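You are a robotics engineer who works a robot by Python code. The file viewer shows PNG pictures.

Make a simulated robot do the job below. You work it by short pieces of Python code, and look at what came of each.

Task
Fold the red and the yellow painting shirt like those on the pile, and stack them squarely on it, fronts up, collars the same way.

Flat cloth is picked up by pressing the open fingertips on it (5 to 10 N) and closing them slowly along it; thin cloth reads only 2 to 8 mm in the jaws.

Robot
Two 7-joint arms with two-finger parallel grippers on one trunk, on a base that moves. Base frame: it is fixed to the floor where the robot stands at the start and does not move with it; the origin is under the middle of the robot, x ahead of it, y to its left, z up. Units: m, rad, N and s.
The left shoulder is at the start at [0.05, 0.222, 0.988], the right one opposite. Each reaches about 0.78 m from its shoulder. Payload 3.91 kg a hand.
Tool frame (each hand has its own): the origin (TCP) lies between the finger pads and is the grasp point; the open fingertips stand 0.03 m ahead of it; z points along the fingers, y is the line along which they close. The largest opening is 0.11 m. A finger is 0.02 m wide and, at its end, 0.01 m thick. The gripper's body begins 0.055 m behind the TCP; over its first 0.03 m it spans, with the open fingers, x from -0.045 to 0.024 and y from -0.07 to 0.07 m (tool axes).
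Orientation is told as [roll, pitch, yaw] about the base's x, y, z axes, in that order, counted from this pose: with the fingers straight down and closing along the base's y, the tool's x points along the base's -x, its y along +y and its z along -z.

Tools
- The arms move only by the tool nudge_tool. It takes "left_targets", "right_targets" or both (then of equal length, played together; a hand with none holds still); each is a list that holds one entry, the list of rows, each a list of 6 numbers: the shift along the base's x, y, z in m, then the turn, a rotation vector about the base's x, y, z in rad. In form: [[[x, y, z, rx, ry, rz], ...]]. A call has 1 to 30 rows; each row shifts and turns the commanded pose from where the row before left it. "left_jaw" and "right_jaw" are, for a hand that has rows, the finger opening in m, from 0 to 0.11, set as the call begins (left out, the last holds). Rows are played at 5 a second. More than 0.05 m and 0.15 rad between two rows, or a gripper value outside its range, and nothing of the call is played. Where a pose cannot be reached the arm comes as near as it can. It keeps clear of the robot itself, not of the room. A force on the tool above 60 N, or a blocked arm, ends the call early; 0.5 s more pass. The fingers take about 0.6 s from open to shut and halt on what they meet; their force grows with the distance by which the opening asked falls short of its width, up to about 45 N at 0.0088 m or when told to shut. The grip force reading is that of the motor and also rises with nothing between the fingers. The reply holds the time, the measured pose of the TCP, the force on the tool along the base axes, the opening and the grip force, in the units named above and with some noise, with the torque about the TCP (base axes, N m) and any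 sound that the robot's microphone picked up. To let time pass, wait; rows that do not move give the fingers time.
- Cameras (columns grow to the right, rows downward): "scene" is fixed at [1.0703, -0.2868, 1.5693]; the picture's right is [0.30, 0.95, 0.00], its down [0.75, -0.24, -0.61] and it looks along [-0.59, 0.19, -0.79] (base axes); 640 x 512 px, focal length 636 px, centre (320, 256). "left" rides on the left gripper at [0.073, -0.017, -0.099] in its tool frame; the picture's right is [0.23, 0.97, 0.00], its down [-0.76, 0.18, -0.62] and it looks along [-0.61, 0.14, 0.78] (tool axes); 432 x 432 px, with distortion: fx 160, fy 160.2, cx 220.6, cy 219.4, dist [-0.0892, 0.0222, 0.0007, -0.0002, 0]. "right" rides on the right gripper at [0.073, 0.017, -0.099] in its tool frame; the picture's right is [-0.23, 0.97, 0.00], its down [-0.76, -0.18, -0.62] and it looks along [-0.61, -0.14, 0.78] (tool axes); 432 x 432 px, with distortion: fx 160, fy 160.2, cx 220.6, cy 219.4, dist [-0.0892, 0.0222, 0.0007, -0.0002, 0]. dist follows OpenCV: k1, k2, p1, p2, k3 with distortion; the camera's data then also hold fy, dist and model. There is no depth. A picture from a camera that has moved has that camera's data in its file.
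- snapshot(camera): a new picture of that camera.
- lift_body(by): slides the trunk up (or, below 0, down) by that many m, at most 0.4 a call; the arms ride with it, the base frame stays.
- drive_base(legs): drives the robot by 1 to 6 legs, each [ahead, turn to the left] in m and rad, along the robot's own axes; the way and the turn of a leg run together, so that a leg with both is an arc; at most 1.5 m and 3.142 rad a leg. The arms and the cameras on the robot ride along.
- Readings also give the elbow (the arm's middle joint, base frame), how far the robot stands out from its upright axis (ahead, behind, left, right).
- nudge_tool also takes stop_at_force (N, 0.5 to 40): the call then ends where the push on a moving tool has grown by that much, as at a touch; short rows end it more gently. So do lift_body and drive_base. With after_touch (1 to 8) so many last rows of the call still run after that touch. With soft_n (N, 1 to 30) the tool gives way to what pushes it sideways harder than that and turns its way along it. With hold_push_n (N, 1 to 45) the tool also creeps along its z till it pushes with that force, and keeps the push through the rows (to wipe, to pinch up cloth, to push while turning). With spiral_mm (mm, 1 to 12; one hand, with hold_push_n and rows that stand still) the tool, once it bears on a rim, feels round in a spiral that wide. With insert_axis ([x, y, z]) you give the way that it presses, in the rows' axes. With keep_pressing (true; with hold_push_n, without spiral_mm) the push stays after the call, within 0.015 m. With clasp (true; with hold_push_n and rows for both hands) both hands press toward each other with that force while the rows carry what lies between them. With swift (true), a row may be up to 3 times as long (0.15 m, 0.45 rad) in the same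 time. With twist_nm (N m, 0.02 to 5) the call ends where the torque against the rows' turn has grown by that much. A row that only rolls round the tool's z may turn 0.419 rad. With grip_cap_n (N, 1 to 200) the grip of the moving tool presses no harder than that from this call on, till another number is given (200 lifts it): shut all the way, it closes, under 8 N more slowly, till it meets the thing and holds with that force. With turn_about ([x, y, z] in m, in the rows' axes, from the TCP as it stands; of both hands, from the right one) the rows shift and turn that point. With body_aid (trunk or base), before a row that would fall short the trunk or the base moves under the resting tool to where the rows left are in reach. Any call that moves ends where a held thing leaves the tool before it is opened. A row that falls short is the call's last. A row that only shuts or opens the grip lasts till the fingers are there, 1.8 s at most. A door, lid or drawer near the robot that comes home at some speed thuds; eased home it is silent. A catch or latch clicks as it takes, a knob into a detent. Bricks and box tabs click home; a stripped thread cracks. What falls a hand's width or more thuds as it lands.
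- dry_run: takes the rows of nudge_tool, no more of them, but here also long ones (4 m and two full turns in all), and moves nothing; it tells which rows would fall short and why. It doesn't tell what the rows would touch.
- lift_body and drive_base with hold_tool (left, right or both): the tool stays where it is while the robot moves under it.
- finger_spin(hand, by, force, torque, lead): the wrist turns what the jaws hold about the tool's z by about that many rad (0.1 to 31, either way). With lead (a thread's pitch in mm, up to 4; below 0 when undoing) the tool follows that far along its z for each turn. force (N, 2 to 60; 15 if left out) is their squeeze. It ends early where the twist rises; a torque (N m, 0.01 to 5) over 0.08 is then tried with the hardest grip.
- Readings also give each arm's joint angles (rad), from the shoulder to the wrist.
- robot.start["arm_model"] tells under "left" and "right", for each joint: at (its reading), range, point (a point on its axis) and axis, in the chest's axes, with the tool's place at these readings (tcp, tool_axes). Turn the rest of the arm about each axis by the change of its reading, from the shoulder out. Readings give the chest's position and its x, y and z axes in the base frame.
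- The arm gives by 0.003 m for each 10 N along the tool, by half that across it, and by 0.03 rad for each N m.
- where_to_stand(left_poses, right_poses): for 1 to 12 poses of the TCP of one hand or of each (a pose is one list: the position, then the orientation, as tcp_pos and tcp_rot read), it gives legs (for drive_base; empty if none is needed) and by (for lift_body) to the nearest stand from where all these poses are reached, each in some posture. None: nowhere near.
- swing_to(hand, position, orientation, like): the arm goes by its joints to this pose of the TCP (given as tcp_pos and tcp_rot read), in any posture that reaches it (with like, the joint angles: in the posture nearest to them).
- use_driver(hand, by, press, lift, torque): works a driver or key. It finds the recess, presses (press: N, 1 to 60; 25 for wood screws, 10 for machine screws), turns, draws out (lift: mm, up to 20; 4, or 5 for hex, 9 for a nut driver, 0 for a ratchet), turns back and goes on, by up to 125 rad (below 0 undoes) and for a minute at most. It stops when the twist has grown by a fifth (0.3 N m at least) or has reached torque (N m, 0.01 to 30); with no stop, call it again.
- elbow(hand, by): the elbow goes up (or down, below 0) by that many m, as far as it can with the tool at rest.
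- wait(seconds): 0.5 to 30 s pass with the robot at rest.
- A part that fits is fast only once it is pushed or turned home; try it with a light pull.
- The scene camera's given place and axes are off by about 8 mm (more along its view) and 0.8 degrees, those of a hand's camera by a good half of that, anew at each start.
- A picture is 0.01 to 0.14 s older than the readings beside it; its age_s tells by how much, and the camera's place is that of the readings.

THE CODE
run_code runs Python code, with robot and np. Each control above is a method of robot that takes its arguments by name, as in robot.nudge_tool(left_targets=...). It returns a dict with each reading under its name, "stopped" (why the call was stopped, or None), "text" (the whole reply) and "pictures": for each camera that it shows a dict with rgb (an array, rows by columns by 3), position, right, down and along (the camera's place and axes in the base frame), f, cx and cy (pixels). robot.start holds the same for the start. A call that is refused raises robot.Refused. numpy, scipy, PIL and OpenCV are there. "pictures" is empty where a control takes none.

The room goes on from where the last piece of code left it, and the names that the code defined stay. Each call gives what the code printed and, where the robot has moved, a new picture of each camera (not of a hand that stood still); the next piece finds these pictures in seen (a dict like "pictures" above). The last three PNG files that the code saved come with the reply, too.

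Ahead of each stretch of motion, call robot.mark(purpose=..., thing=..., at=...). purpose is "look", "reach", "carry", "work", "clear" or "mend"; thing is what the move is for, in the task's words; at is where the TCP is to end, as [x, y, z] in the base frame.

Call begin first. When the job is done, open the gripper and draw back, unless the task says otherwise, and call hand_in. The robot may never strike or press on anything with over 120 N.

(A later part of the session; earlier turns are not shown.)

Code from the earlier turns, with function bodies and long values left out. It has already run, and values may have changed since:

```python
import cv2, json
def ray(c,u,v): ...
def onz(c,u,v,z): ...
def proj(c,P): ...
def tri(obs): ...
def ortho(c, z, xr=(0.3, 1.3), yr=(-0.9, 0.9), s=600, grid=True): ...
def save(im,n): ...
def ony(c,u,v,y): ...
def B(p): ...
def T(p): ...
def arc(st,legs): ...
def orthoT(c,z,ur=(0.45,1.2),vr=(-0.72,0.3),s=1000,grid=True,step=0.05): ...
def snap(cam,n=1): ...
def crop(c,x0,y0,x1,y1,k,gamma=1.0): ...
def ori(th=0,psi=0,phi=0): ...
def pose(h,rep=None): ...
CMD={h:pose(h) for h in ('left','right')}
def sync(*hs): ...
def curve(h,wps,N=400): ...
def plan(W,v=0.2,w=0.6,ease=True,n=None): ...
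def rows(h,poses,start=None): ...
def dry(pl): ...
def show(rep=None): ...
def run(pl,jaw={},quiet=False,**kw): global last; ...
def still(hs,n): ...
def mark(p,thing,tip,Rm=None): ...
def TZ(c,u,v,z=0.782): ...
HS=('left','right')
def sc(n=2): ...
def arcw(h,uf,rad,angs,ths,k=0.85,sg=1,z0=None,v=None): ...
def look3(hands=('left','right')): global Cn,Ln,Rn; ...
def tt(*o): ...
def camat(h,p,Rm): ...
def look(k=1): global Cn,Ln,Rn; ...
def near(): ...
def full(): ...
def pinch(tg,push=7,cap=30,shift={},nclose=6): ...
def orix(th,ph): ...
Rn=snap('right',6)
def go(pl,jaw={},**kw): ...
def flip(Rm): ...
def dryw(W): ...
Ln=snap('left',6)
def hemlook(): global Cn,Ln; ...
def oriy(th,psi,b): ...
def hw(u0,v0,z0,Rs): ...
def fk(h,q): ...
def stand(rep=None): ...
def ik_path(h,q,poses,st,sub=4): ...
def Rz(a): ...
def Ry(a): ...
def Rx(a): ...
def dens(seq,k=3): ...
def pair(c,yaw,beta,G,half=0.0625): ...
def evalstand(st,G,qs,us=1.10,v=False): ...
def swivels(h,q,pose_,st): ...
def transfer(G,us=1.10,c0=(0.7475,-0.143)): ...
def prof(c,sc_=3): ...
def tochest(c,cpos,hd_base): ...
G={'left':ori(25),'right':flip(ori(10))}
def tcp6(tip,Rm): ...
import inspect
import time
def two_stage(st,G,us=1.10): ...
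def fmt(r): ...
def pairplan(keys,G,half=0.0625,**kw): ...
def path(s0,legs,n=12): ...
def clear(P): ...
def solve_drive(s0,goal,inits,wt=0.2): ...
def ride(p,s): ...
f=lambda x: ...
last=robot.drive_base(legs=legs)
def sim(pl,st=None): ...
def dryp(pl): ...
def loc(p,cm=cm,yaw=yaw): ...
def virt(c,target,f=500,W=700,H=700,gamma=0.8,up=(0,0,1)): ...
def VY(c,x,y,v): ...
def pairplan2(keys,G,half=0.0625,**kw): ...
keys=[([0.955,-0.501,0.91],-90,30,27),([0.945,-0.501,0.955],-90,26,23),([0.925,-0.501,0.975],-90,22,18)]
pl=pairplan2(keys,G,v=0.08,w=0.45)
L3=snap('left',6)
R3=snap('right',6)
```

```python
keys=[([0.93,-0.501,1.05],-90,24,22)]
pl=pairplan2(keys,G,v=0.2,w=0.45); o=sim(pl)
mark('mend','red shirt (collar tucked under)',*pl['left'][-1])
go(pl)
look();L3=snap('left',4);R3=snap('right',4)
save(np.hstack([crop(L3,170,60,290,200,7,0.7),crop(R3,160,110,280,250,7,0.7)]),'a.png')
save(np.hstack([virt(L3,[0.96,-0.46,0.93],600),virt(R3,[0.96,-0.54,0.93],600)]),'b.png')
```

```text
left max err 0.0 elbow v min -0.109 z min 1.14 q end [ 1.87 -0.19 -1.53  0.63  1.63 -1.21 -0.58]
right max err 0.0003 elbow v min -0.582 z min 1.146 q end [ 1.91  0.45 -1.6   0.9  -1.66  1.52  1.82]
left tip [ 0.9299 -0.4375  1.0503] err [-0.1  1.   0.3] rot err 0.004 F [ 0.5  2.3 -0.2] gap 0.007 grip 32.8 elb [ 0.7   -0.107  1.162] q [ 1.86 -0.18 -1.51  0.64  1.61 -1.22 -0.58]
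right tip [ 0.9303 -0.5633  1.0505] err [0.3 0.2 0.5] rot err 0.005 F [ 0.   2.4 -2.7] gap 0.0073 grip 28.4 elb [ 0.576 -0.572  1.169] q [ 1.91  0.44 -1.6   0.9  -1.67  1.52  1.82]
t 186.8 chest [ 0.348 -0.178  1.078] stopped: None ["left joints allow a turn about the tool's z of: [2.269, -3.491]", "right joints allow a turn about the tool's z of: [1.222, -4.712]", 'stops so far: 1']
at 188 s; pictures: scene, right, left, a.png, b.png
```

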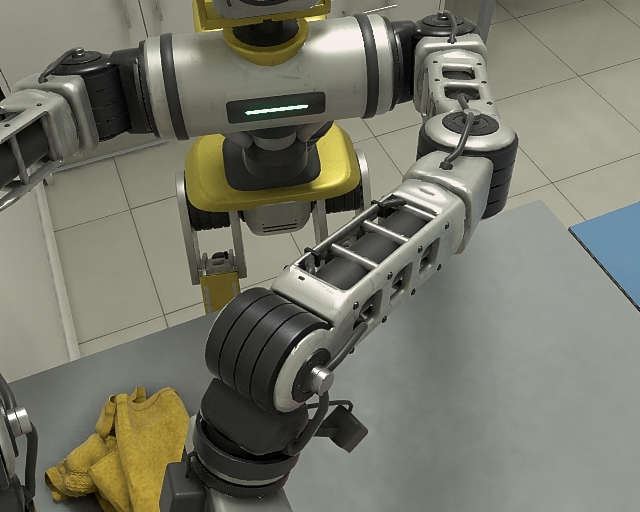

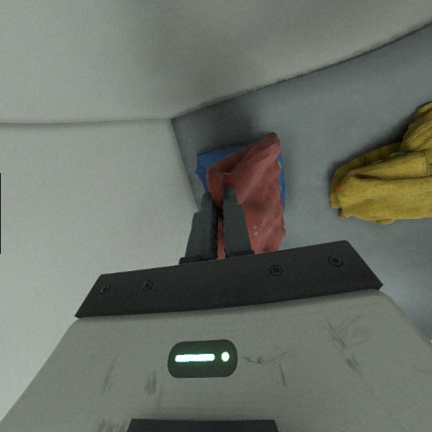

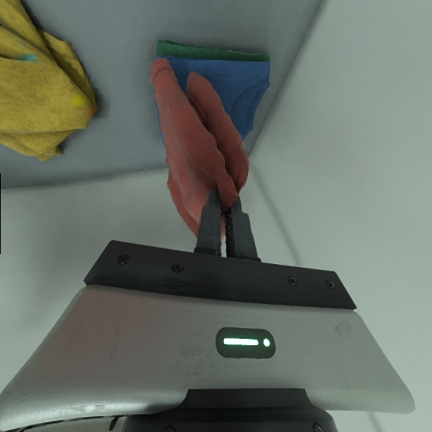

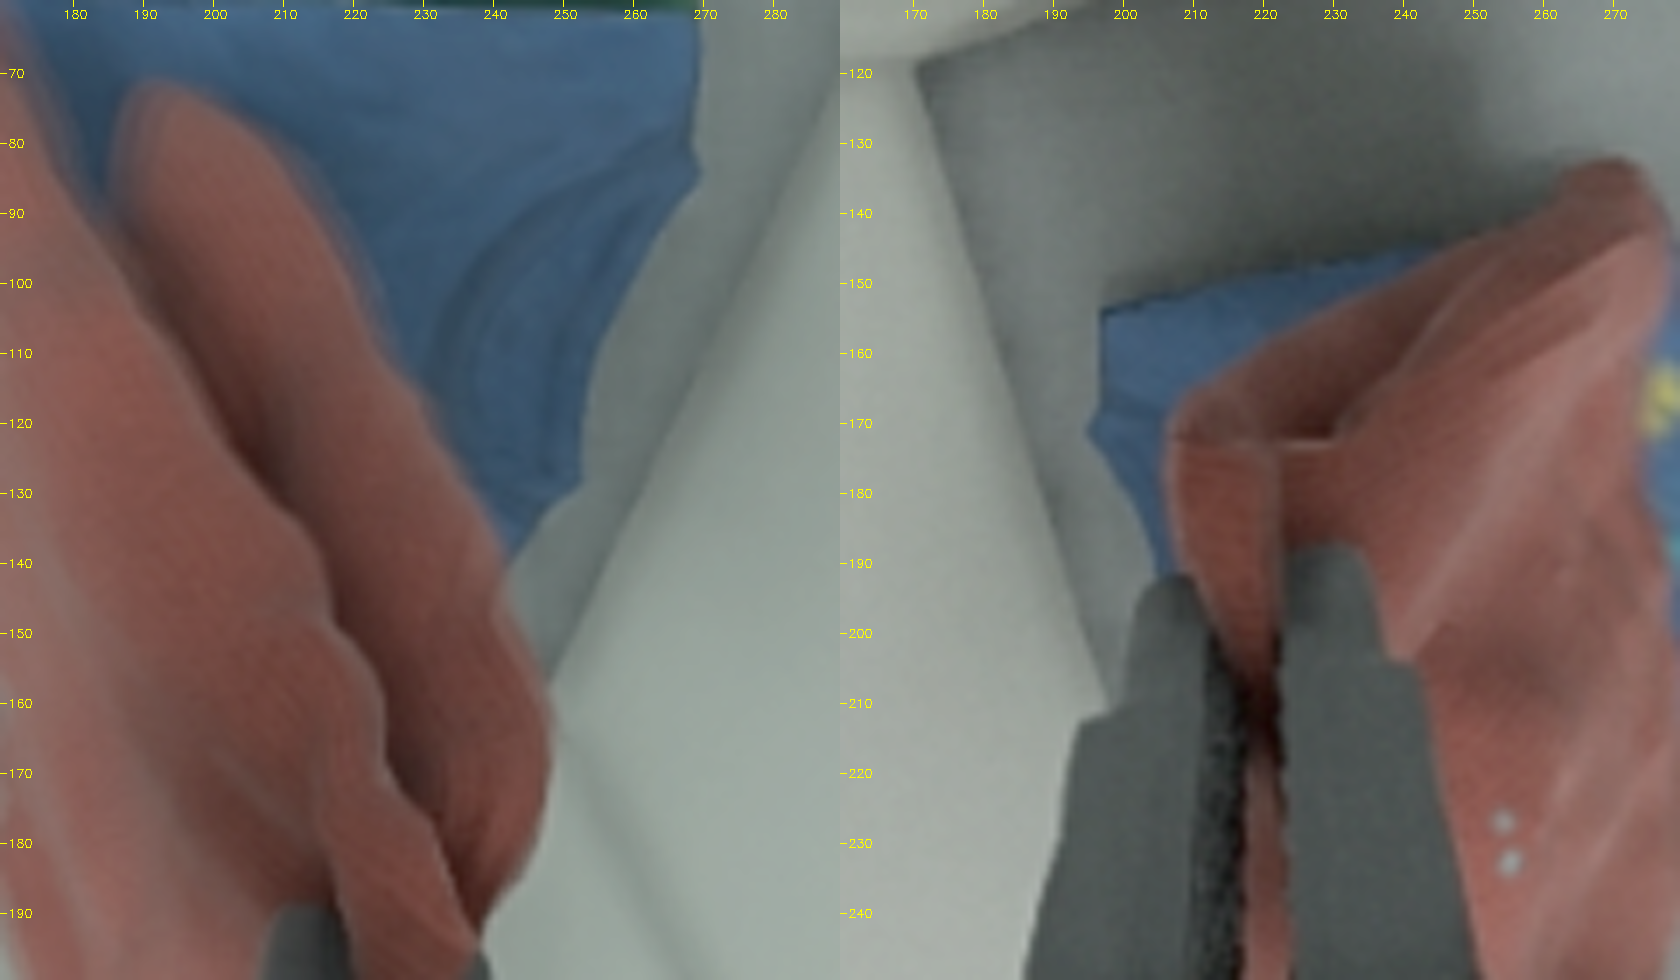

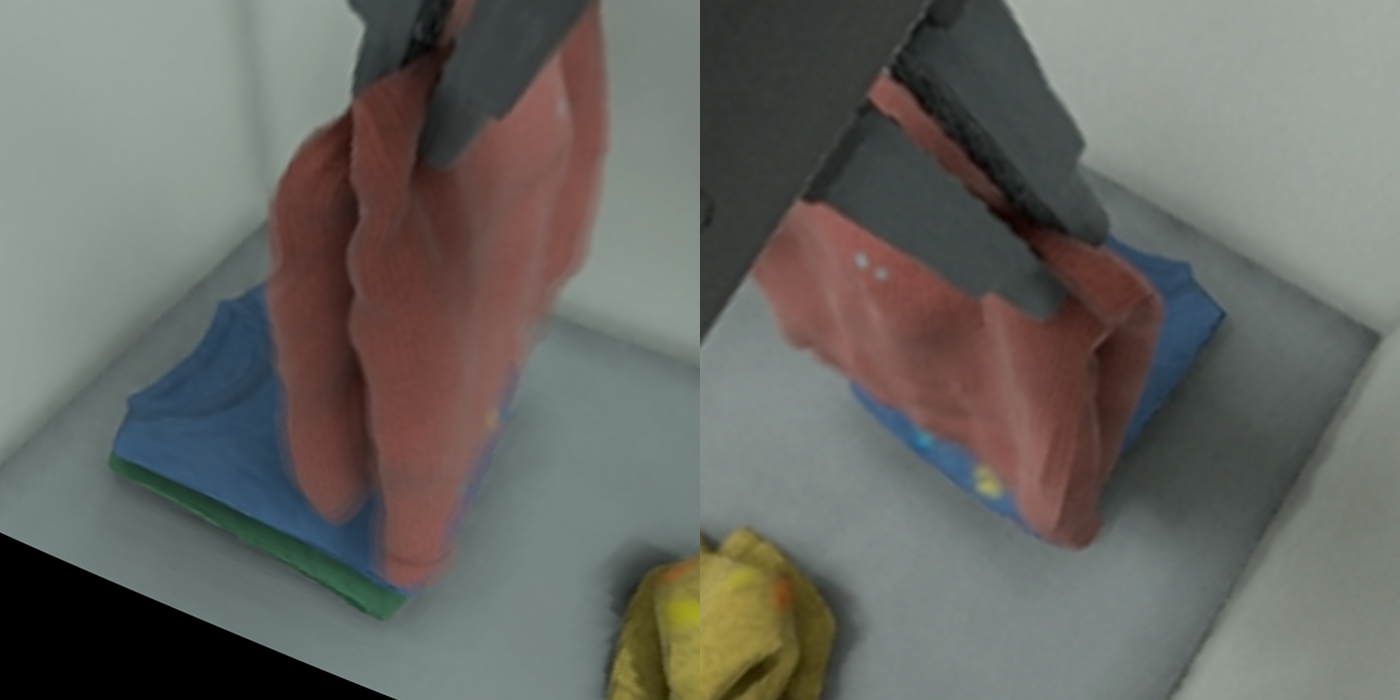

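```python
for nm,xy in [('hem',(158,60)),('chest',(192,72))]: print(nm,VY(Ln,*xy,-0.412))
def sim2d(rowsU,Ls=(0.178,0.205),Bw=2.0e-4,Ms=0.002,mu=0.7,damp=0.8,wn=11.,top=0.812,pre=1.2,post=0.6,kr=(-3,-3),pu=(0.895,1.115)):
    "rowsU: (u,z,beta) at 5 Hz; two strips hanging from the tips"
    g=9.81;ds=0.0135;dt=2.5e-4;EA=g*0.2*150
    R_=np.array(rowsU,float);tt_=np.arange(len(R_))*0.2
    X=[];root=[(-50,0.0),(-5,0.012)]
    n=16; dss=np.array(Ls)/(n-1)
    h=R_[0].copy();hv=np.zeros(3)
    X=np.zeros((2,n,2))
    for k in range(2):
        X[k,:,0]=h[0]+root[k][1]+0.003*k;X[k,:,1]=h[1]-np.arange(n)*dss[k]
    V=np.zeros_like(X);out=[];D=dss[:,None]
    steps=int((pre+tt_[-1]+post)/dt)
    kr=np.array(kr,float)[:,None]
    for s in range(steps):
        t=s*dt-pre
        if s%40==0: aim=np.array([np.interp(t,tt_,R_[:,j]) for j in range(3)])
        hv+=dt*(wn*wn*(aim-h)-2*wn*hv);h+=dt*hv
        b=np.radians(h[2]);cb,sb=np.cos(b),np.sin(b)
        X[0,0]=h[:2]+0.003*np.array([sb,-cb]);X[1,0]=h[:2]+0.012*np.array([sb,-cb])+0.008*np.array([cb,sb]);V[:,0]=hv[:2]
        E=X[:,1:]-X[:,:-1];l=np.sqrt((E*E).sum(-1));Tn=E/l[...,None];Nn=np.stack([-Tn[...,1],Tn[...,0]],-1)
        dV=V[:,1:]-V[:,:-1]
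        f=(EA*(l/D-1)+0.15*(dV*Tn).sum(-1))[...,None]*Tn
        ang=np.arctan2(Tn[...,0],-Tn[...,1]); om=(dV*Nn).sum(-1)/l
        a0=np.array([[b+np.radians(root[0][0])],[b+np.radians(root[1][0])]])
        da=np.diff(np.c_[a0,ang],axis=1);da=(da+np.pi)%(2*np.pi)-np.pi
        kap=da/D-kr; M=g*Ms*np.tanh(Bw*kap/Ms)+2e-5*np.diff(np.c_[np.zeros((2,1)),om],axis=1)/D
        Q=(M-np.c_[M[:,1:],np.zeros((2,1))])/l
        f=f+Q[...,None]*Nn
        F=np.zeros_like(X);F[:,:-1]+=f;F[:,1:]-=f
        # strip on strip
        dd=X[0][:,None]-X[1][None];r=np.sqrt((dd*dd).sum(-1))+1e-9;pen=np.maximum(0.011-r,0);pen[:2]=0
        if pen.any():
            nn=dd/r[...,None];rv=V[0][:,None]-V[1][None];vn=(rv*nn).sum(-1);fn=np.maximum(pen*300-0.5*vn*(pen>0),0);vt=rv-vn[...,None]*nn
            fc=fn[...,None]*(nn-0.4*vt/(np.sqrt((vt*vt).sum(-1))[...,None]+0.02));F[0]+=fc.sum(1);F[1]-=fc.sum(0)
        A=F/D[...,None]-(damp if t>-0.2 else 12)*V;A[...,1]-=g
        V+=dt*A
        gz=np.where((X[...,0]>pu[0])&(X[...,0]<pu[1]+0.02),top,0.784)
        c=(X[...,1]+dt*V[...,1]<gz)&(V[...,1]<0)
        if c.any():
            jn=-V[...,1]*c;V[...,1]+=jn;V[...,0]-=np.clip(V[...,0],-mu*jn,mu*jn)
        V[...,0]=np.where((X[...,0]>1.165)&(V[...,0]>0),0,V[...,0])
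        X+=dt*V
        if t>=-1e-9 and s%400==0: out.append((t,X.copy()))
    return out
def draw2d(out,every=1):
    im=np.full((420,520,3),255,np.uint8);P=lambda p:(int((p[0]-0.82)*1400),int((1.08-p[1])*1400))
    cv2.rectangle(im,P((0.895,0.808)),P((1.125,0.78)),(150,180,255),-1);cv2.line(im,P((1.17,0.78)),P((1.17,1.08)),(0,0,0),1)
    for i,(t,X) in enumerate(out):
        if i%every and i<len(out)-1: continue
        for k,col in enumerate([(0,150,0),(220,0,0)]): cv2.polylines(im,[np.array([P(p) for p in X[k]])],False,col,3 if i==len(out)-1 else 1,cv2.LINE_AA)
    return im
def rowsfrom(K,nper):
    K=np.array(K,float);o=[K[0]]
    for a,b,m in zip(K[:-1],K[1:],nper): o+=[a+(b-a)*(j+1)/m for j in range(m)]
    return np.array(o)
t0=time.time()
first=rowsfrom([(1.09,1.03,77),(1.089,1.0,76),(1.074,0.974,72),(1.045,0.943,64),(1.018,0.914,52),(0.985,0.882,38),(0.958,0.858,30)],[2,2,3,3,3,3])
o1=sim2d(first);print(time.time()-t0,o1[0][1][:,-1].round(3),o1[-1][1][:,-1].round(3))
o2=sim2d([(0.93,1.05,24),(0.93,1.05,24)],post=0.1);print(o2[0][1][:,-1].round(3))
o3=sim2d([(0.93,1.05,3),(0.93,1.05,3)],post=0.1);print(o3[0][1][:,-1].round(3))
save(np.hstack([draw2d(o1,3),draw2d(o2),draw2d(o3)]),'a.png')
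```

```text
hem [ 0.904 -0.412  0.85 ]
chest [ 0.942 -0.412  0.876]
1.9764952659606934 [[0.644 1.394]
 [1.096 0.865]] [[0.668 3.983]
 [1.154 0.832]]
[[0.701 0.899]
 [0.909 0.895]]
[[0.653 1.268]
 [1.05  1.115]]
at 188 s; pictures: a.png
```

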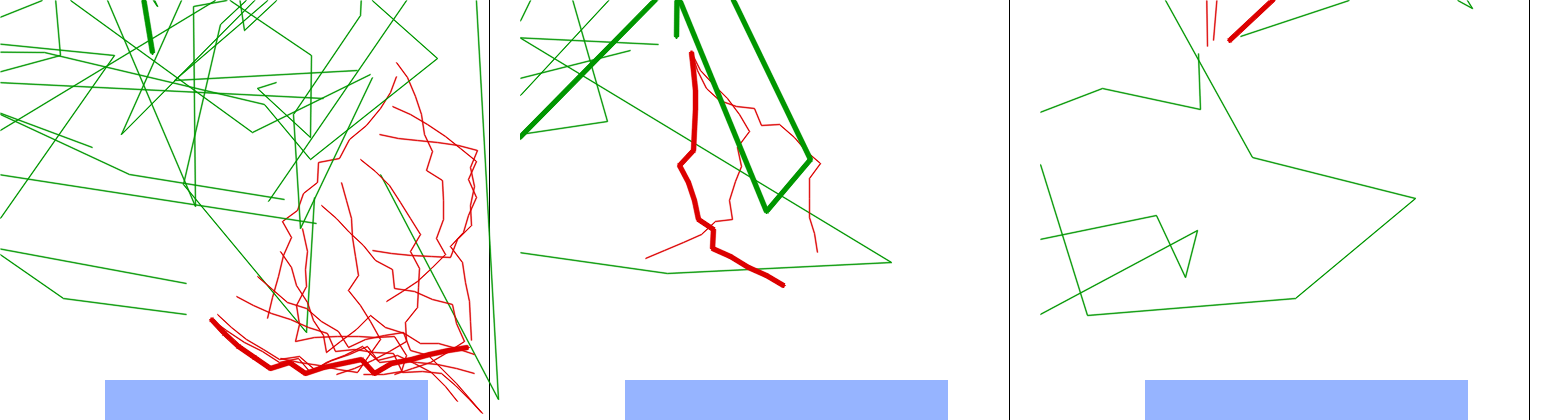

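```python
src=inspect.getsource(sim2d).replace('2e-5*np.diff','4e-6*np.diff')
exec(src); SIMSRC=src
o1=sim2d(first);print(o1[0][1][:,-1].round(3),o1[-1][1][:,-1].round(3))
o2=sim2d([(0.93,1.05,24),(0.93,1.05,24)],post=0.1);print(o2[0][1][:,-1].round(3))
o3=sim2d([(0.93,1.05,3),(0.93,1.05,3)],post=0.1);print(o3[0][1][:,-1].round(3))
save(np.hstack([draw2d(o1,3),draw2d(o2),draw2d(o3)]),'a.png')
```

```text
[[1.097 0.852]
 [1.107 0.831]] [[1.049 0.812]
 [1.109 0.812]]
[[0.91  0.87 ]
 [0.94  0.838]]
[[0.908 0.87 ]
 [0.926 0.833]]
at 188 s; pictures: a.png
```

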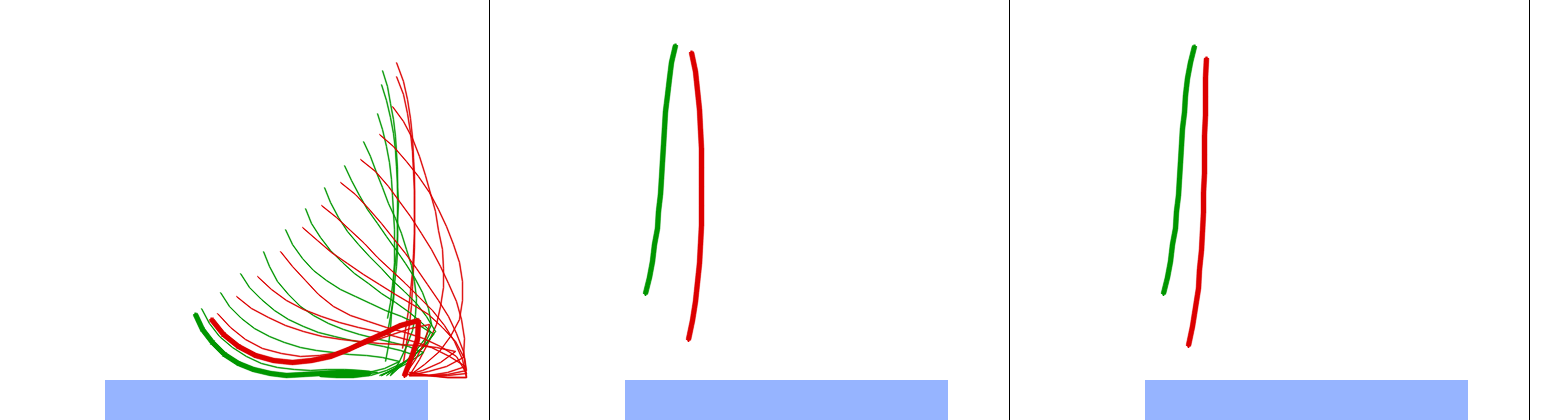

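```python
tail=[(0.955,0.868,34),(0.935,0.842,27),(0.925,0.828,23)]
cands={
'circle':list(rowsfrom([(1.09,1.03,77),(1.085,1.002,73),(1.05,0.99,62),(1.02,0.965,52),(0.985,0.915,40),(0.955,0.868,32),(0.925,0.828,23)],[2,3,2,3,3,3])),
'swingA':[(0.93,1.05,24),(0.94,1.052,32),(0.96,1.054,40),(0.985,1.055,48),(1.03,1.052,58),(1.075,1.04,68),(1.05,0.985,62),(1.0,0.925,48)]+tail,
'swingB':[(0.93,1.05,24),(0.94,1.052,34),(0.95,1.054,44),(0.955,1.055,52),(1.015,1.052,60),(1.08,1.04,69),(1.055,0.975,62),(1.0,0.915,48)]+tail,
'swingC':[(0.93,1.05,24),(0.94,1.052,34),(0.95,1.054,44),(0.955,1.055,52),(1.015,1.052,60),(1.08,1.03,69),(1.03,0.945,56),(0.975,0.89,42)]+tail[1:],
}
ims=[]
for nm,r in cands.items():
    o=sim2d(r,pre=0.8,post=0.7); print(nm,o[-1][1][:,-1].round(3)); im=draw2d(o,1 if nm!='circle' else 3); cv2.putText(im,nm,(5,15),0,0.5,(0,0,0)); ims.append(im)
save(np.vstack([np.hstack(ims[:2]),np.hstack(ims[2:])]),'a.png')
```

```text
circle [[1.03  0.812]
 [1.141 0.809]]
swingA [[1.052 0.812]
 [1.141 0.805]]
swingB [[1.081 0.812]
 [1.139 0.801]]
swingC [[1.102 0.812]
 [1.098 0.812]]
at 188 s; pictures: a.png
```

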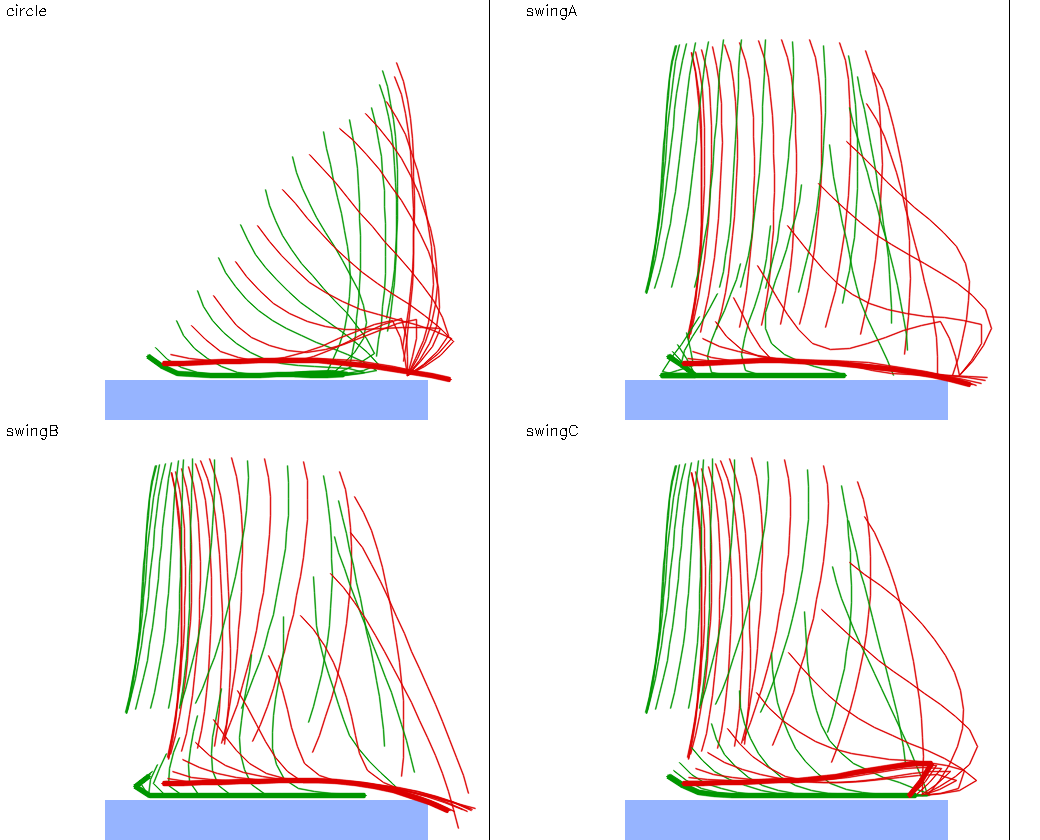

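```python
def simB(RR,par,pre=0.5,post=0.5,n=12,dt=4e-4,top=0.812,rec=False):
    "RR: (B,rows,3); par: dict of (B,) arrays"
    g=9.81;EA=g*0.2*110;Bn=len(RR);f32=np.float32
    D=(np.stack([par['Lh'],par['Lc']],1)/(n-1))[...,None].astype(f32)
    c3=lambda k:par[k][:,None,None].astype(f32)
    Bw,Ms,mu,damp,kr=[c3(k) for k in ('Bw','Ms','mu','damp','kr')];wn=par['wn'][:,None]
    h=RR[:,0].copy();hv=np.zeros_like(h)
    x=(h[:,0,None,None]+np.array([0,0.015])[None,:,None]+np.zeros((Bn,2,n))).astype(f32);z=(h[:,1,None,None]-np.arange(n)*D).astype(f32)
    vx=np.zeros_like(x);vz=np.zeros_like(x);m=RR.shape[1];out=[];Z1=np.zeros((Bn,2,1),f32)
    for s in range(int((pre+(m-1)*0.2+post)/dt)):
        t=s*dt-pre
        if s%10==0:
            k=np.clip(t*5,0,m-1-1e-6);i=int(k);aim=RR[:,i]+(k-i)*(RR[:,i+1]-RR[:,i])
        hv+=dt*(wn*wn*(aim-h)-2*wn*hv);h+=dt*hv
        b=np.radians(h[:,2]);cb,sb=np.cos(b),np.sin(b)
        x[:,0,0]=h[:,0]+0.003*sb;z[:,0,0]=h[:,1]-0.003*cb;x[:,1,0]=h[:,0]+0.012*sb+0.008*cb;z[:,1,0]=h[:,1]-0.012*cb+0.008*sb
        vx[:,:,0]=hv[:,:1];vz[:,:,0]=hv[:,1:2]
        ex=np.diff(x);ez=np.diff(z);l=np.sqrt(ex*ex+ez*ez);ex/=l;ez/=l;dx=np.diff(vx);dz=np.diff(vz)
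        ft=EA*(l/D-1)+0.15*(dx*ex+dz*ez);om=(-dx*ez+dz*ex)/l
        a0=(b[:,None]+np.radians([-45,-5]))[...,None].astype(f32)
        da=np.diff(np.concatenate([a0,np.arctan2(ex,-ez)],2));da=(da+f32(np.pi))%f32(2*np.pi)-f32(np.pi)
        M=g*Ms*np.tanh(Bw*(da/D-kr)/Ms)+7e-6*np.diff(np.concatenate([Z1,om],2))/D
        Q=-np.diff(np.concatenate([M,Z1],2))/l
        fx=ft*ex-Q*ez;fz=ft*ez+Q*ex
        Fx=np.diff(np.concatenate([Z1,fx,Z1],2));Fz=np.diff(np.concatenate([Z1,fz,Z1],2))
        if s%4==0:
            ddx=x[:,0,:,None]-x[:,1,None,:];ddz=z[:,0,:,None]-z[:,1,None,:];r=np.sqrt(ddx*ddx+ddz*ddz)+1e-7;pen=np.maximum(0.014-r,0);pen[:,:2]=0
            ddx/=r;ddz/=r;rx=vx[:,0,:,None]-vx[:,1,None,:];rz=vz[:,0,:,None]-vz[:,1,None,:];vn=rx*ddx+rz*ddz;vt=-rx*ddz+rz*ddx
            fn=np.maximum(pen*150-0.6*vn*(pen>0),0);fr=-0.3*fn*vt/(np.abs(vt)+0.05)
            cx=fn*ddx-fr*ddz;cz=fn*ddz+fr*ddx;Cx=np.stack([cx.sum(2),-cx.sum(1)],1);Cz=np.stack([cz.sum(2),-cz.sum(1)],1)
        dm=damp if t>-0.05 else 14
        vx+=dt*((Fx+Cx)/D-dm*vx);vz+=dt*((Fz+Cz)/D-dm*vz-g)
        gz=np.where((x>0.895)&(x<1.125),f32(top),f32(0.784))
        jn=-vz*((z+dt*vz<gz)&(vz<0)&(z>gz-0.006));vz+=jn;vx-=np.clip(vx,-mu*jn,mu*jn)
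        vx[(x>1.165)&(vx>0)]=0
        x+=dt*vx;z+=dt*vz
        if rec and t>=0 and s%250==0: out.append((t,np.stack([x,z],-1)))
    return np.stack([x,z],-1),out
rng=np.random.default_rng(0)
def ens(k,seed=0):
    r=np.random.default_rng(seed);U=lambda a,b:a+(b-a)*(r.permutation(k)+.5)/k
    return dict(Lh=U(0.168,0.188),Lc=U(0.185,0.208),Bw=np.exp(U(np.log(6e-5),np.log(3e-4))),Ms=U(0.0008,0.0025),mu=U(0.4,0.9),damp=U(0.4,2.5),kr=U(-6,-1.5),wn=U(9,22))
def score(X):
    ex=np.diff(X[...,0]);l=np.linalg.norm(np.diff(X,axis=2),axis=-1)
    return (l-ex)[:,0,1:].sum(1),(l-ex)[:,1,1:].sum(1)
def batch(C,par,**kw):
    m=max(len(c) for c in C);C=[list(c)+[c[-1]]*(m-len(c)) for c in C];k=len(par['mu'])
    RR=np.repeat(np.array(C,float),k,0);P={a:np.tile(v,len(C)) for a,v in par.items()}
    X,o=simB(RR,P,**kw);sh,scs=score(X);return sh.reshape(-1,k),scs.reshape(-1,k),X,o
t0=time.time();par=ens(12)
C=[list(first)+tail[1:]]+list(cands.values())
sh,scs,X,o=batch(C,par);print(time.time()-t0)
np.set_printoptions(linewidth=200)
print((sh*1000).round());print((scs*1000).round())
```

```text
1.9143128395080566
[[ 68.  63.  99.  96.  97.  69.  93.   1.   0. 102.   0.  63.]
 [  0.  63.  66.  64.  65.  17.  61.  42.  66.   0.   0.  63.]
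 [  0.   0.   0.   0.  32.   0.   0.   1.   0.   0.   1.   0.]
 [  2.   1.   0.   0.   0.   1.   0.   1.   1.   0.   1.   1.]
 [  0.   2.   0.   0.   0.   0.   0.   1.   1.   0.   1.   2.]]
[[75. 74. 69. 72. 67. 31. 75.  1.  3. 77.  6.  2.]
 [27. 29. 33.  3. 31. 34. 67.  1. 39.  7. 11. 41.]
 [21.  3.  4.  3.  3.  6.  8.  2.  4.  7. 12.  4.]
 [ 6. 11.  9.  3.  3.  2.  9.  1.  2.  9.  5. 14.]
 [47. 41. 13. 15.  6.  2.  9.  1.  2. 54. 33.  5.]]
at 188 s; pictures: none, as the robot has not moved
```

```python
BU=lambda u:np.interp(u,[0.90,0.93,0.96,1.0,1.04,1.06,1.08],[14,22,30,43,56,63,70])
def mk(x):
    r=[(0.93,1.05),(x[0],x[1]),(x[2],x[3]),(x[4],x[5]),(x[6],x[7]),(x[8],x[9]),(x[10],x[11]),(0.935,0.84),(0.925,0.828)]
    return [(u,z,float(BU(u))) for u,z in r]
lo=np.array([0.96,1.04,1.02,1.02,1.0,0.96,0.97,0.9,0.95,0.86,0.94,0.845]);hi=np.array([1.005,1.08,1.078,1.08,1.078,1.05,1.07,1.0,1.03,0.95,0.98,0.89])
mu_=np.array([1.0,1.055,1.07,1.045,1.055,0.985,1.01,0.925,0.97,0.88,0.945,0.852]);sg=np.full(12,0.012)
def cost(C,par):
    sh,scs,X,_=batch(C,par,post=0.4);k=len(par['mu'])
    tipu=X[:,1,-1,0].reshape(-1,k)
    c=(np.maximum(scs-0.008,0)*1.5+sh+0.5*np.maximum(1.115-tipu,0)).mean(1)
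    reg=np.array([np.sum(np.linalg.norm(np.diff(np.array(r)[:,:2],axis=0),axis=1)**2)+50*np.sum(np.maximum(np.abs(np.diff(np.array(r)[:,2]))-24.5,0))*1e-3 for r in C])
    return c+0.1*reg,sh,scs
t0=time.time()
for it in range(5):
    xs=np.clip(mu_+sg*rng.standard_normal((24,12)),lo,hi);xs[0]=mu_
    c,_,_=cost([mk(x) for x in xs],ens(16,it+1));e=xs[np.argsort(c)[:6]];mu_=e.mean(0);sg=0.5*sg+0.5*e.std(0)+0.0005
    print(it,c[0].round(4),np.sort(c)[:3].round(4),round(time.time()-t0))
print(np.array(mk(mu_)).round(3))
c,sh,scs=cost([mk(mu_)],ens(40,99));print((sh*1000).round(),(scs*1000).round())
```

```text
0 0.0064 [0.0062 0.0064 0.0073] 3
1 0.0064 [0.0064 0.0072 0.0073] 7
2 0.0087 [0.0047 0.0049 0.0054] 10
3 0.0071 [0.0044 0.0052 0.0053] 13
4 0.0072 [0.0054 0.0055 0.0056] 17
[[ 0.93   1.05  22.   ]
 [ 1.005  1.061 44.488]
 [ 1.071  1.039 66.985]
 [ 1.068  0.99  65.963]
 [ 1.003  0.918 43.925]
 [ 0.961  0.871 30.345]
 [ 0.949  0.85  27.037]
 [ 0.935  0.84  23.333]
 [ 0.925  0.828 20.667]]
[[0. 1. 0. 1. 0. 1. 0. 0. 1. 9. 0. 1. 0. 1. 0. 0. 1. 0. 0. 4. 0. 0. 1. 0. 2. 0. 1. 0. 0. 0. 0. 0. 0. 0. 0. 0. 0. 1. 1. 2.]] [[11.  1. 11. 13.  2.  4.  0.  1.  4. 11. 11.  1.  2.  1.  6. 13. 13. 13.  2. 10.  8.  9. 10.  7. 11.  9.  2.  9.  4.  2.  3. 10.  5.  9. 14.  4.  5. 15. 13.  6.]]
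at 188 s; pictures: none, as the robot has not moved
```

```python
SW=[(1.003,1.060,44,42),(1.070,1.039,68,66),(1.067,0.990,67,65),(1.003,0.918,46,43),(0.961,0.871,32,29),(0.949,0.851,28,25)]
def rowsplan(SW,v=-0.501,G=G,half=0.0625):
    return {h:[pair([u,v,z],-90,b[i],G,half)[h] for u,z,*b in SW] for i,h in enumerate(HS)}
print(HS)
pl=rowsplan(SW)
dn={h:dens([CMD[h]]+pl[h],4)[1:] for h in HS}
o=sim(dn);print(np.array([x[1][1] for x in o['right']]).round(3))
for h in HS:
    Q=np.array([last[h+'_joint angles']]+[x[0] for x in o[h]][3::4]);print(h,np.abs(np.diff(Q,axis=0)).max(1).round(2)*5)
    rw=rows(h,pl[h]);print(np.linalg.norm(rw[:,:3],axis=1).round(3),np.linalg.norm(rw[:,3:],axis=1).round(3))
print(dryp(dn))
```

```text
('left', 'right')
left max err 0.0003 elbow v min -0.122 z min 1.066 q end [ 1.54 -0.12 -1.75  0.8   1.38 -0.84 -0.41]
right max err 0.0003 elbow v min -0.597 z min 1.08 q end [ 1.59  0.52 -1.72  1.06 -1.82  1.11  2.02]
[-0.574 -0.575 -0.574 -0.573 -0.579 -0.581 -0.581 -0.577 -0.579 -0.58  -0.581 -0.581 -0.588 -0.592 -0.595 -0.596 -0.597 -0.597 -0.596 -0.595 -0.595 -0.594 -0.594 -0.593]
left [1.35 2.1  0.75 1.4  0.9  0.2 ]
[0.065 0.068 0.049 0.087 0.057 0.022] [0.349 0.419 0.017 0.367 0.244 0.07 ]
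right [1.85 2.55 0.5  1.6  0.9  0.2 ]
[0.064 0.067 0.049 0.085 0.056 0.022] [0.349 0.419 0.017 0.384 0.244 0.07 ]
every row is in reach
at 189 s; pictures: scene
```

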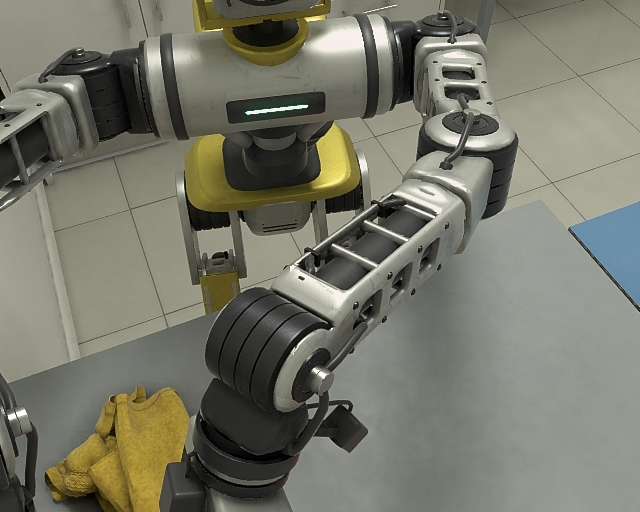

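```python
mark('carry','red shirt',*pl['left'][-1])
t_0=last['clock']
run(pl,swift=True)
look(); save(np.hstack([virt(Ln,[1.03,-0.48,0.83],600),virt(Rn,[1.03,-0.52,0.83],600)]),'a.png')
save(np.hstack([orthoT(c,0.825,(0.88,1.17),(-0.63,-0.37),2400,step=0.025) for c in (Ln,Rn)]),'b.png')
```

```text
left tip [ 0.9481 -0.4379  0.8505] err [-0.9  0.6 -0.5] rot err 0.003 F [2.3 0.4 2.5] gap 0.0068 grip 31.4 elb [ 0.719 -0.094  1.07 ] q [ 1.56 -0.12 -1.78  0.8   1.41 -0.83 -0.4 ]
right tip [ 0.9493 -0.5637  0.8518] err [ 0.3 -0.2  0.8] rot err 0.003 F [-0.4  1.7  0.4] gap 0.007 grip 27.7 elb [ 0.577 -0.595  1.064] q [ 1.52  0.52 -1.58  1.06 -1.92  1.17  2.  ]
t 190.6 chest [ 0.348 -0.178  1.078] stopped: None ["left joints allow a turn about the tool's z of: [2.618, -3.491]", "right joints allow a turn about the tool's z of: [1.047, -4.887]", 'stops so far: 1']
at 191 s; pictures: scene, right, left, a.png, b.png
```

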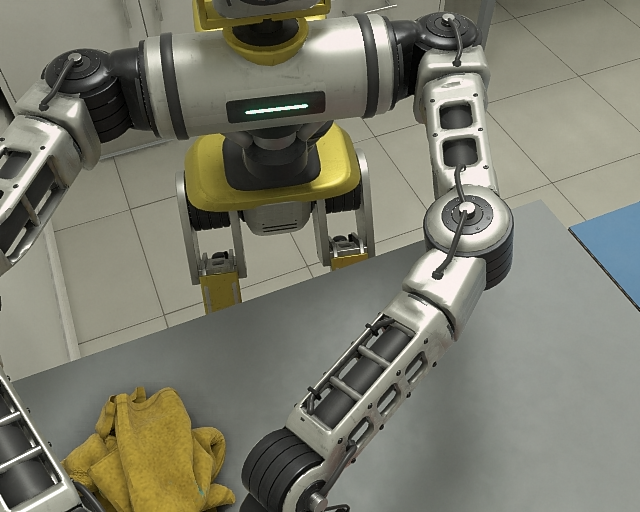

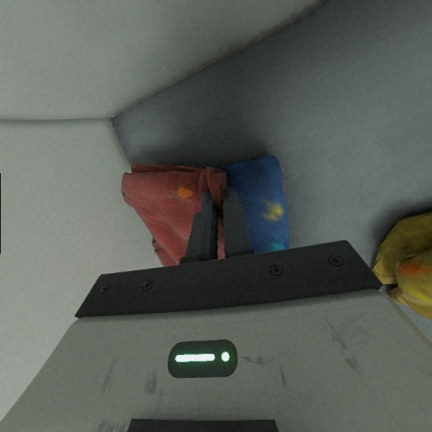

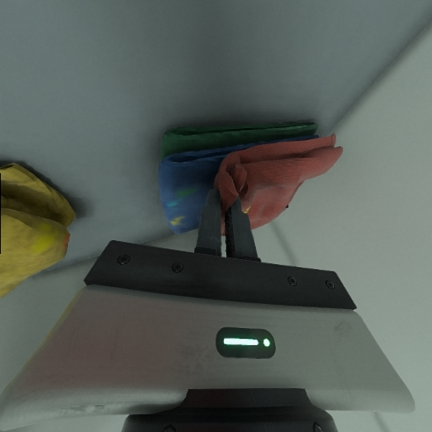

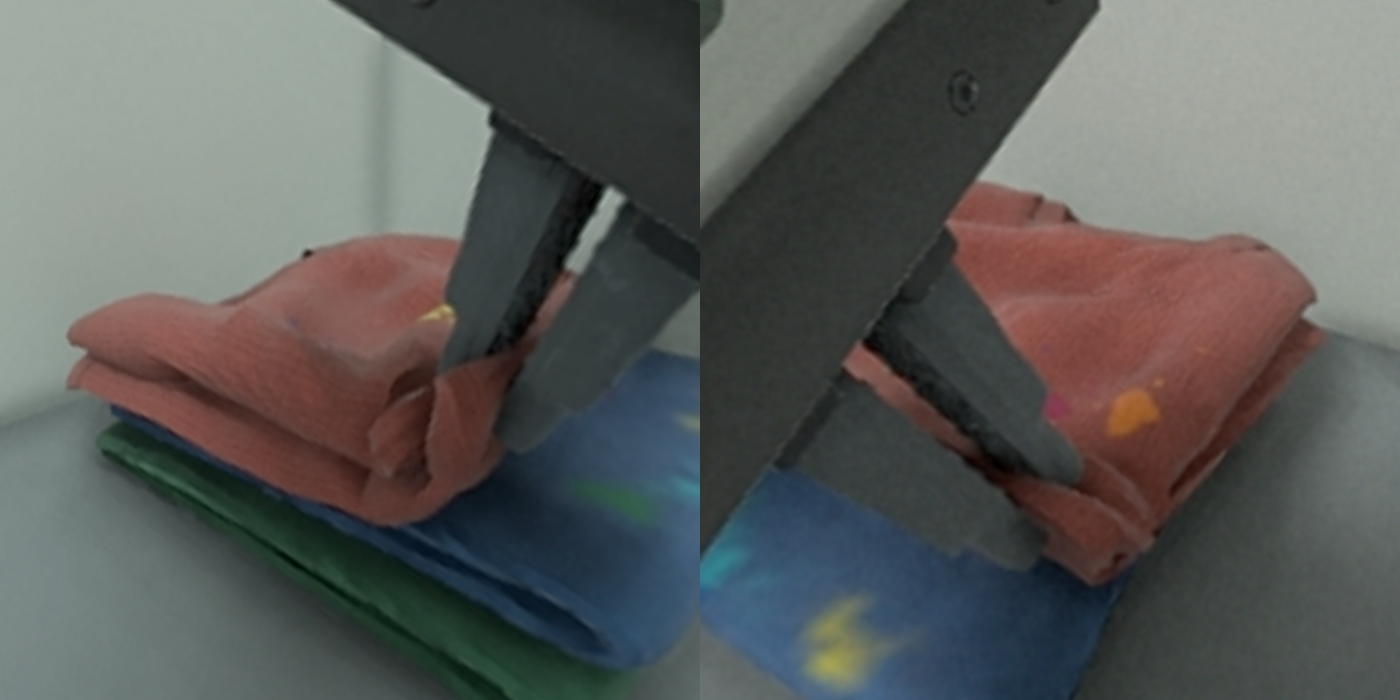

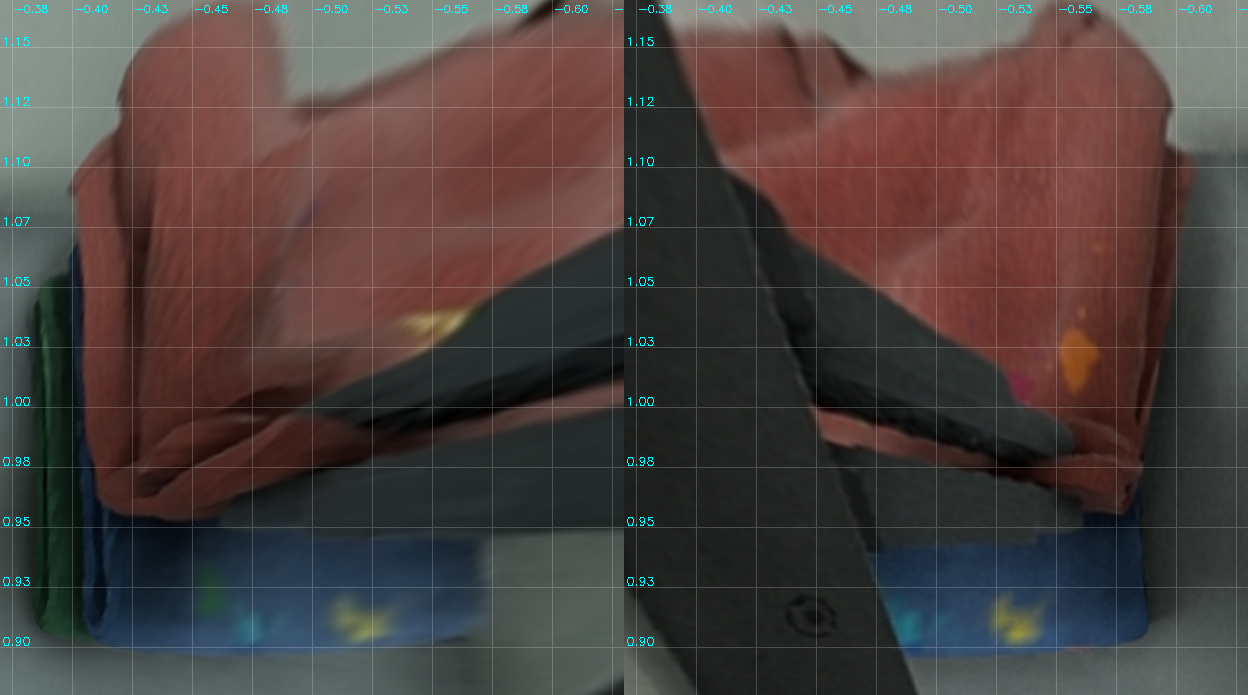

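```python
print('hem L',VY(Ln,336,135,-0.408),'shoulder L',VY(Ln,342,150,-0.415),'blue',VY(Ln,319,137,-0.41))
print('hem R',TZ(Rn,132,165,0.815).round(3),'sh R',TZ(Rn,124,174,0.83).round(3))
keys=[([0.930,-0.501,0.835],-90,24,21),([0.913,-0.501,0.823],-90,20,17)]
pl=pairplan2(keys,G,v=0.05,w=0.4); o=sim(pl)
mark('carry','red shirt',*pl['left'][-1])
go(pl)
look(); save(np.hstack([virt(Ln,[1.0,-0.48,0.82],600),virt(Rn,[1.0,-0.52,0.82],600)]),'a.png')
save(np.hstack([orthoT(c,0.822,(0.86,1.17),(-0.63,-0.37),2400,step=0.025) for c in (Ln,Rn)]),'b.png')
```

```text
hem L [ 1.116 -0.408  0.817] shoulder L [ 1.118 -0.415  0.836] blue [ 1.085 -0.41   0.817]
hem R [ 1.117 -0.605  0.815] sh R [ 1.123 -0.596  0.83 ]
left max err 0.0001 elbow v min -0.094 z min 1.058 q end [ 1.51 -0.11 -1.76  0.86  1.47 -0.87 -0.38]
right max err 0.0001 elbow v min -0.6 z min 1.058 q end [ 1.5   0.55 -1.6   1.11 -1.87  1.26  1.98]
left tip [ 0.9106 -0.439   0.8332] err [-2.4 -0.5 10.2] rot err 0.019 F [-1.1  2.4 16.5] gap 0.0068 grip 31.7 elb [ 0.722 -0.086  1.061] q [ 1.52 -0.09 -1.74  0.89  1.45 -0.87 -0.36]
right tip [ 0.9105 -0.5631  0.8304] err [-2.5  0.4  7.4] rot err 0.006 F [-3.5  3.2  9.6] gap 0.0073 grip 27.8 elb [ 0.571 -0.601  1.059] q [ 1.5   0.55 -1.6   1.11 -1.87  1.27  1.98]
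t 192.7 chest [ 0.345 -0.177  1.078] stopped: None ["left joints allow a turn about the tool's z of: [2.618, -3.491]", "right joints allow a turn about the tool's z of: [1.047, -4.887]", 'stops so far: 1']
at 193 s; pictures: scene, right, left, a.png, b.png
```

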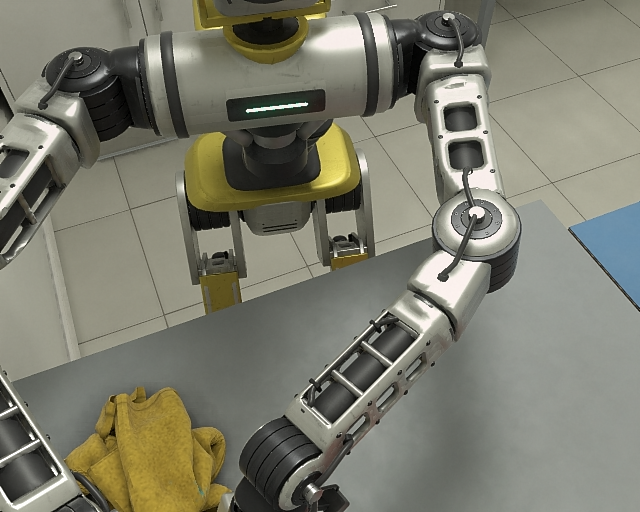

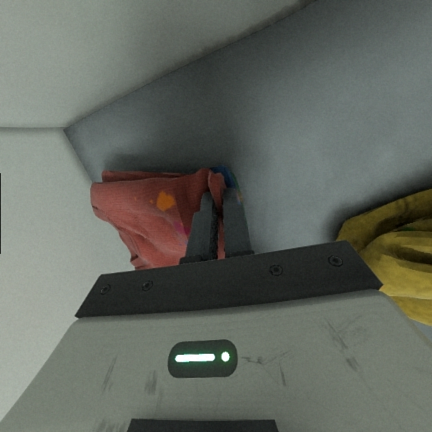

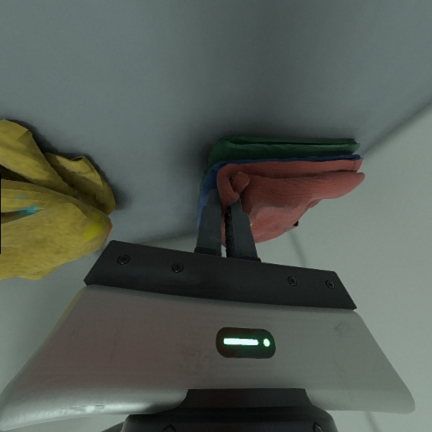

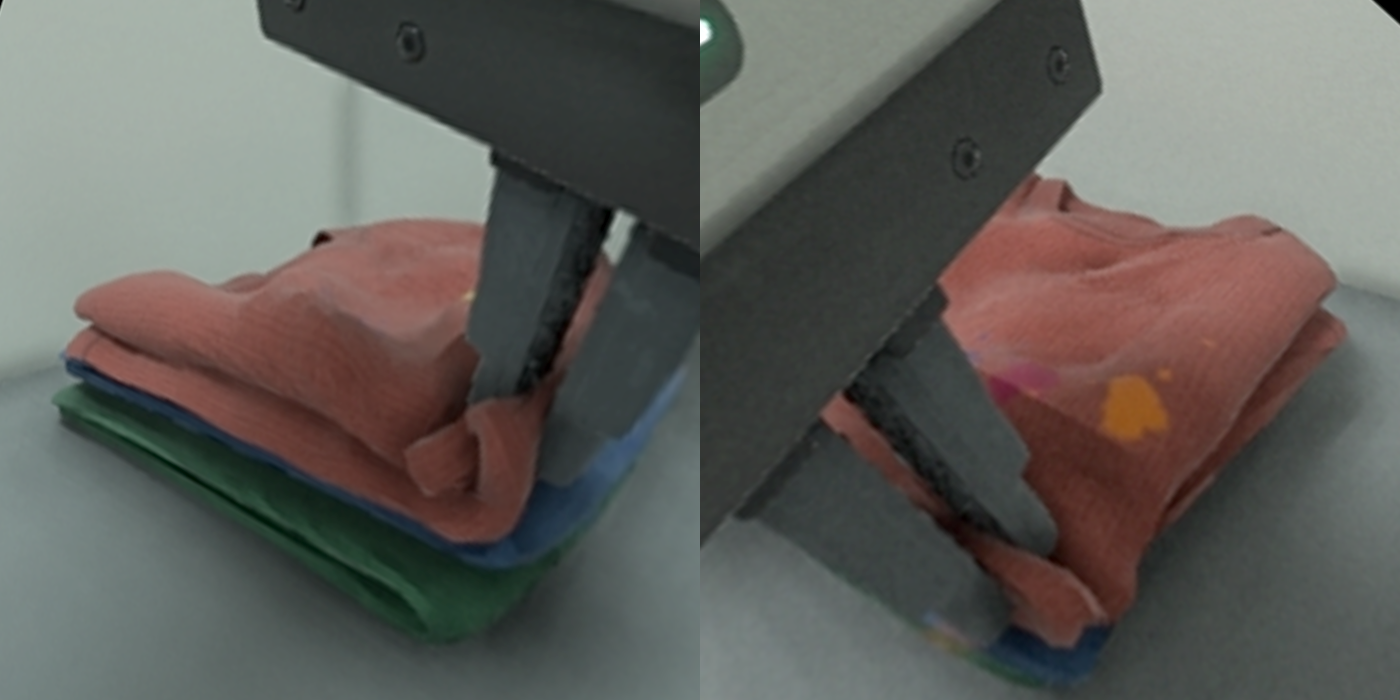

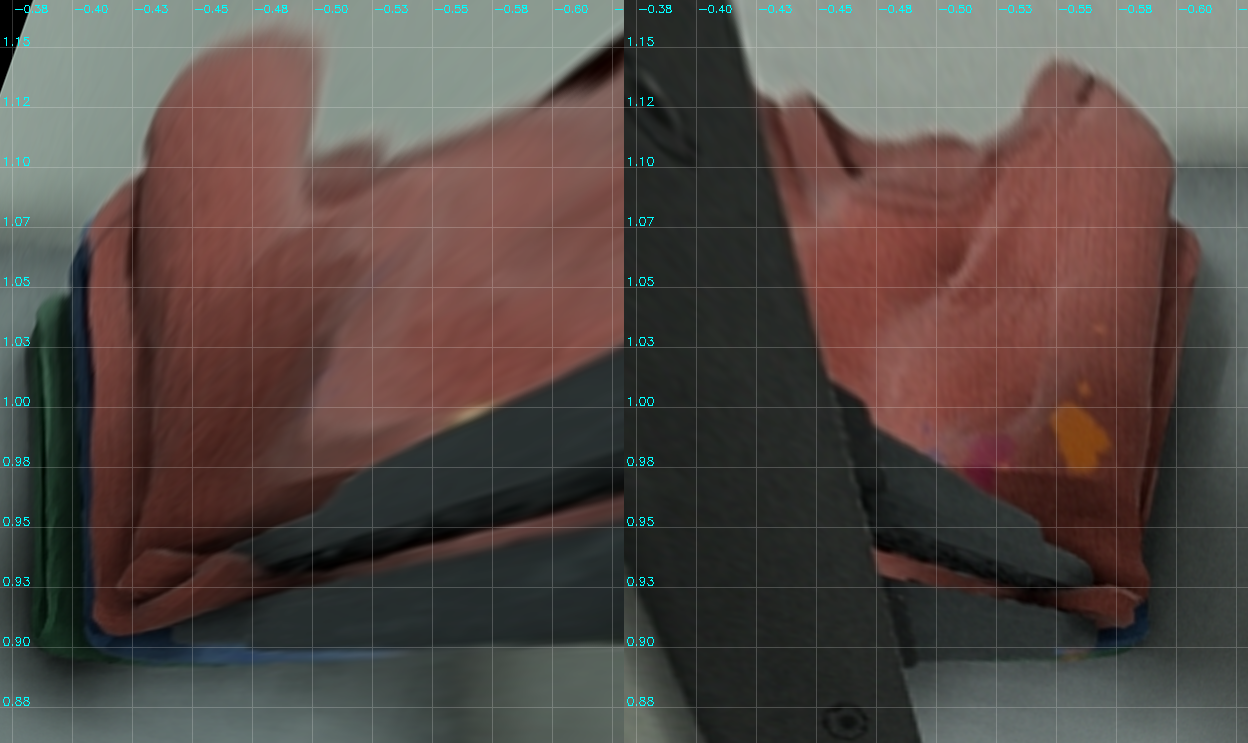

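```python
keys=[([0.908,-0.501,0.835],-90,18,15),([0.895,-0.501,0.837],-90,12,10),([0.868,-0.501,0.837],-90,5,3),([0.85,-0.501,0.87],-90,3,0),([0.85,-0.495,0.93],-90,4,2)]
pl=pairplan2(keys,G,v=0.07,w=0.4); o=sim(pl)
mark('clear','red shirt',*pl['left'][-1])
go(pl,jaw={'left':0.028,'right':0.028})
look(); save(np.hstack([virt(Ln,[1.0,-0.48,0.82],800),virt(Rn,[1.0,-0.52,0.82],800)]),'a.png')
save(np.hstack([orthoT(c,0.835,(0.86,1.17),(-0.63,-0.37),2400,step=0.025) for c in (Ln,Rn)]),'b.png')
```

```text
left max err 0.0002 elbow v min -0.093 z min 1.058 q end [ 1.67 -0.06 -1.55  0.95  1.73 -1.2  -0.36]
right max err 0.0003 elbow v min -0.6 z min 1.061 q end [ 1.7   0.55 -1.56  1.13 -1.68  1.71  1.9 ]
left tip [ 0.8496 -0.4323  0.9299] err [-0.4  0.2 -0.1] rot err 0.005 F [ 1.6  1.1 -0.7] gap 0.0278 grip 0.1 elb [ 0.726 -0.073  1.106] q [ 1.66 -0.05 -1.54  0.96  1.72 -1.21 -0.35]
right tip [ 0.85   -0.5577  0.9309] err [ 0.  -0.2  0.9] rot err 0.004 F [ 0.9  1.2 -4.1] gap 0.0281 grip 0.0 elb [ 0.568 -0.603  1.111] q [ 1.7   0.56 -1.55  1.15 -1.69  1.72  1.91]
t 196.0 chest [ 0.348 -0.178  1.078] stopped: None ["left joints allow a turn about the tool's z of: [2.618, -3.316]", "right joints allow a turn about the tool's z of: [1.047, -4.887]", 'stops so far: 1']
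at 196 s; pictures: scene, right, left, a.png, b.png
```

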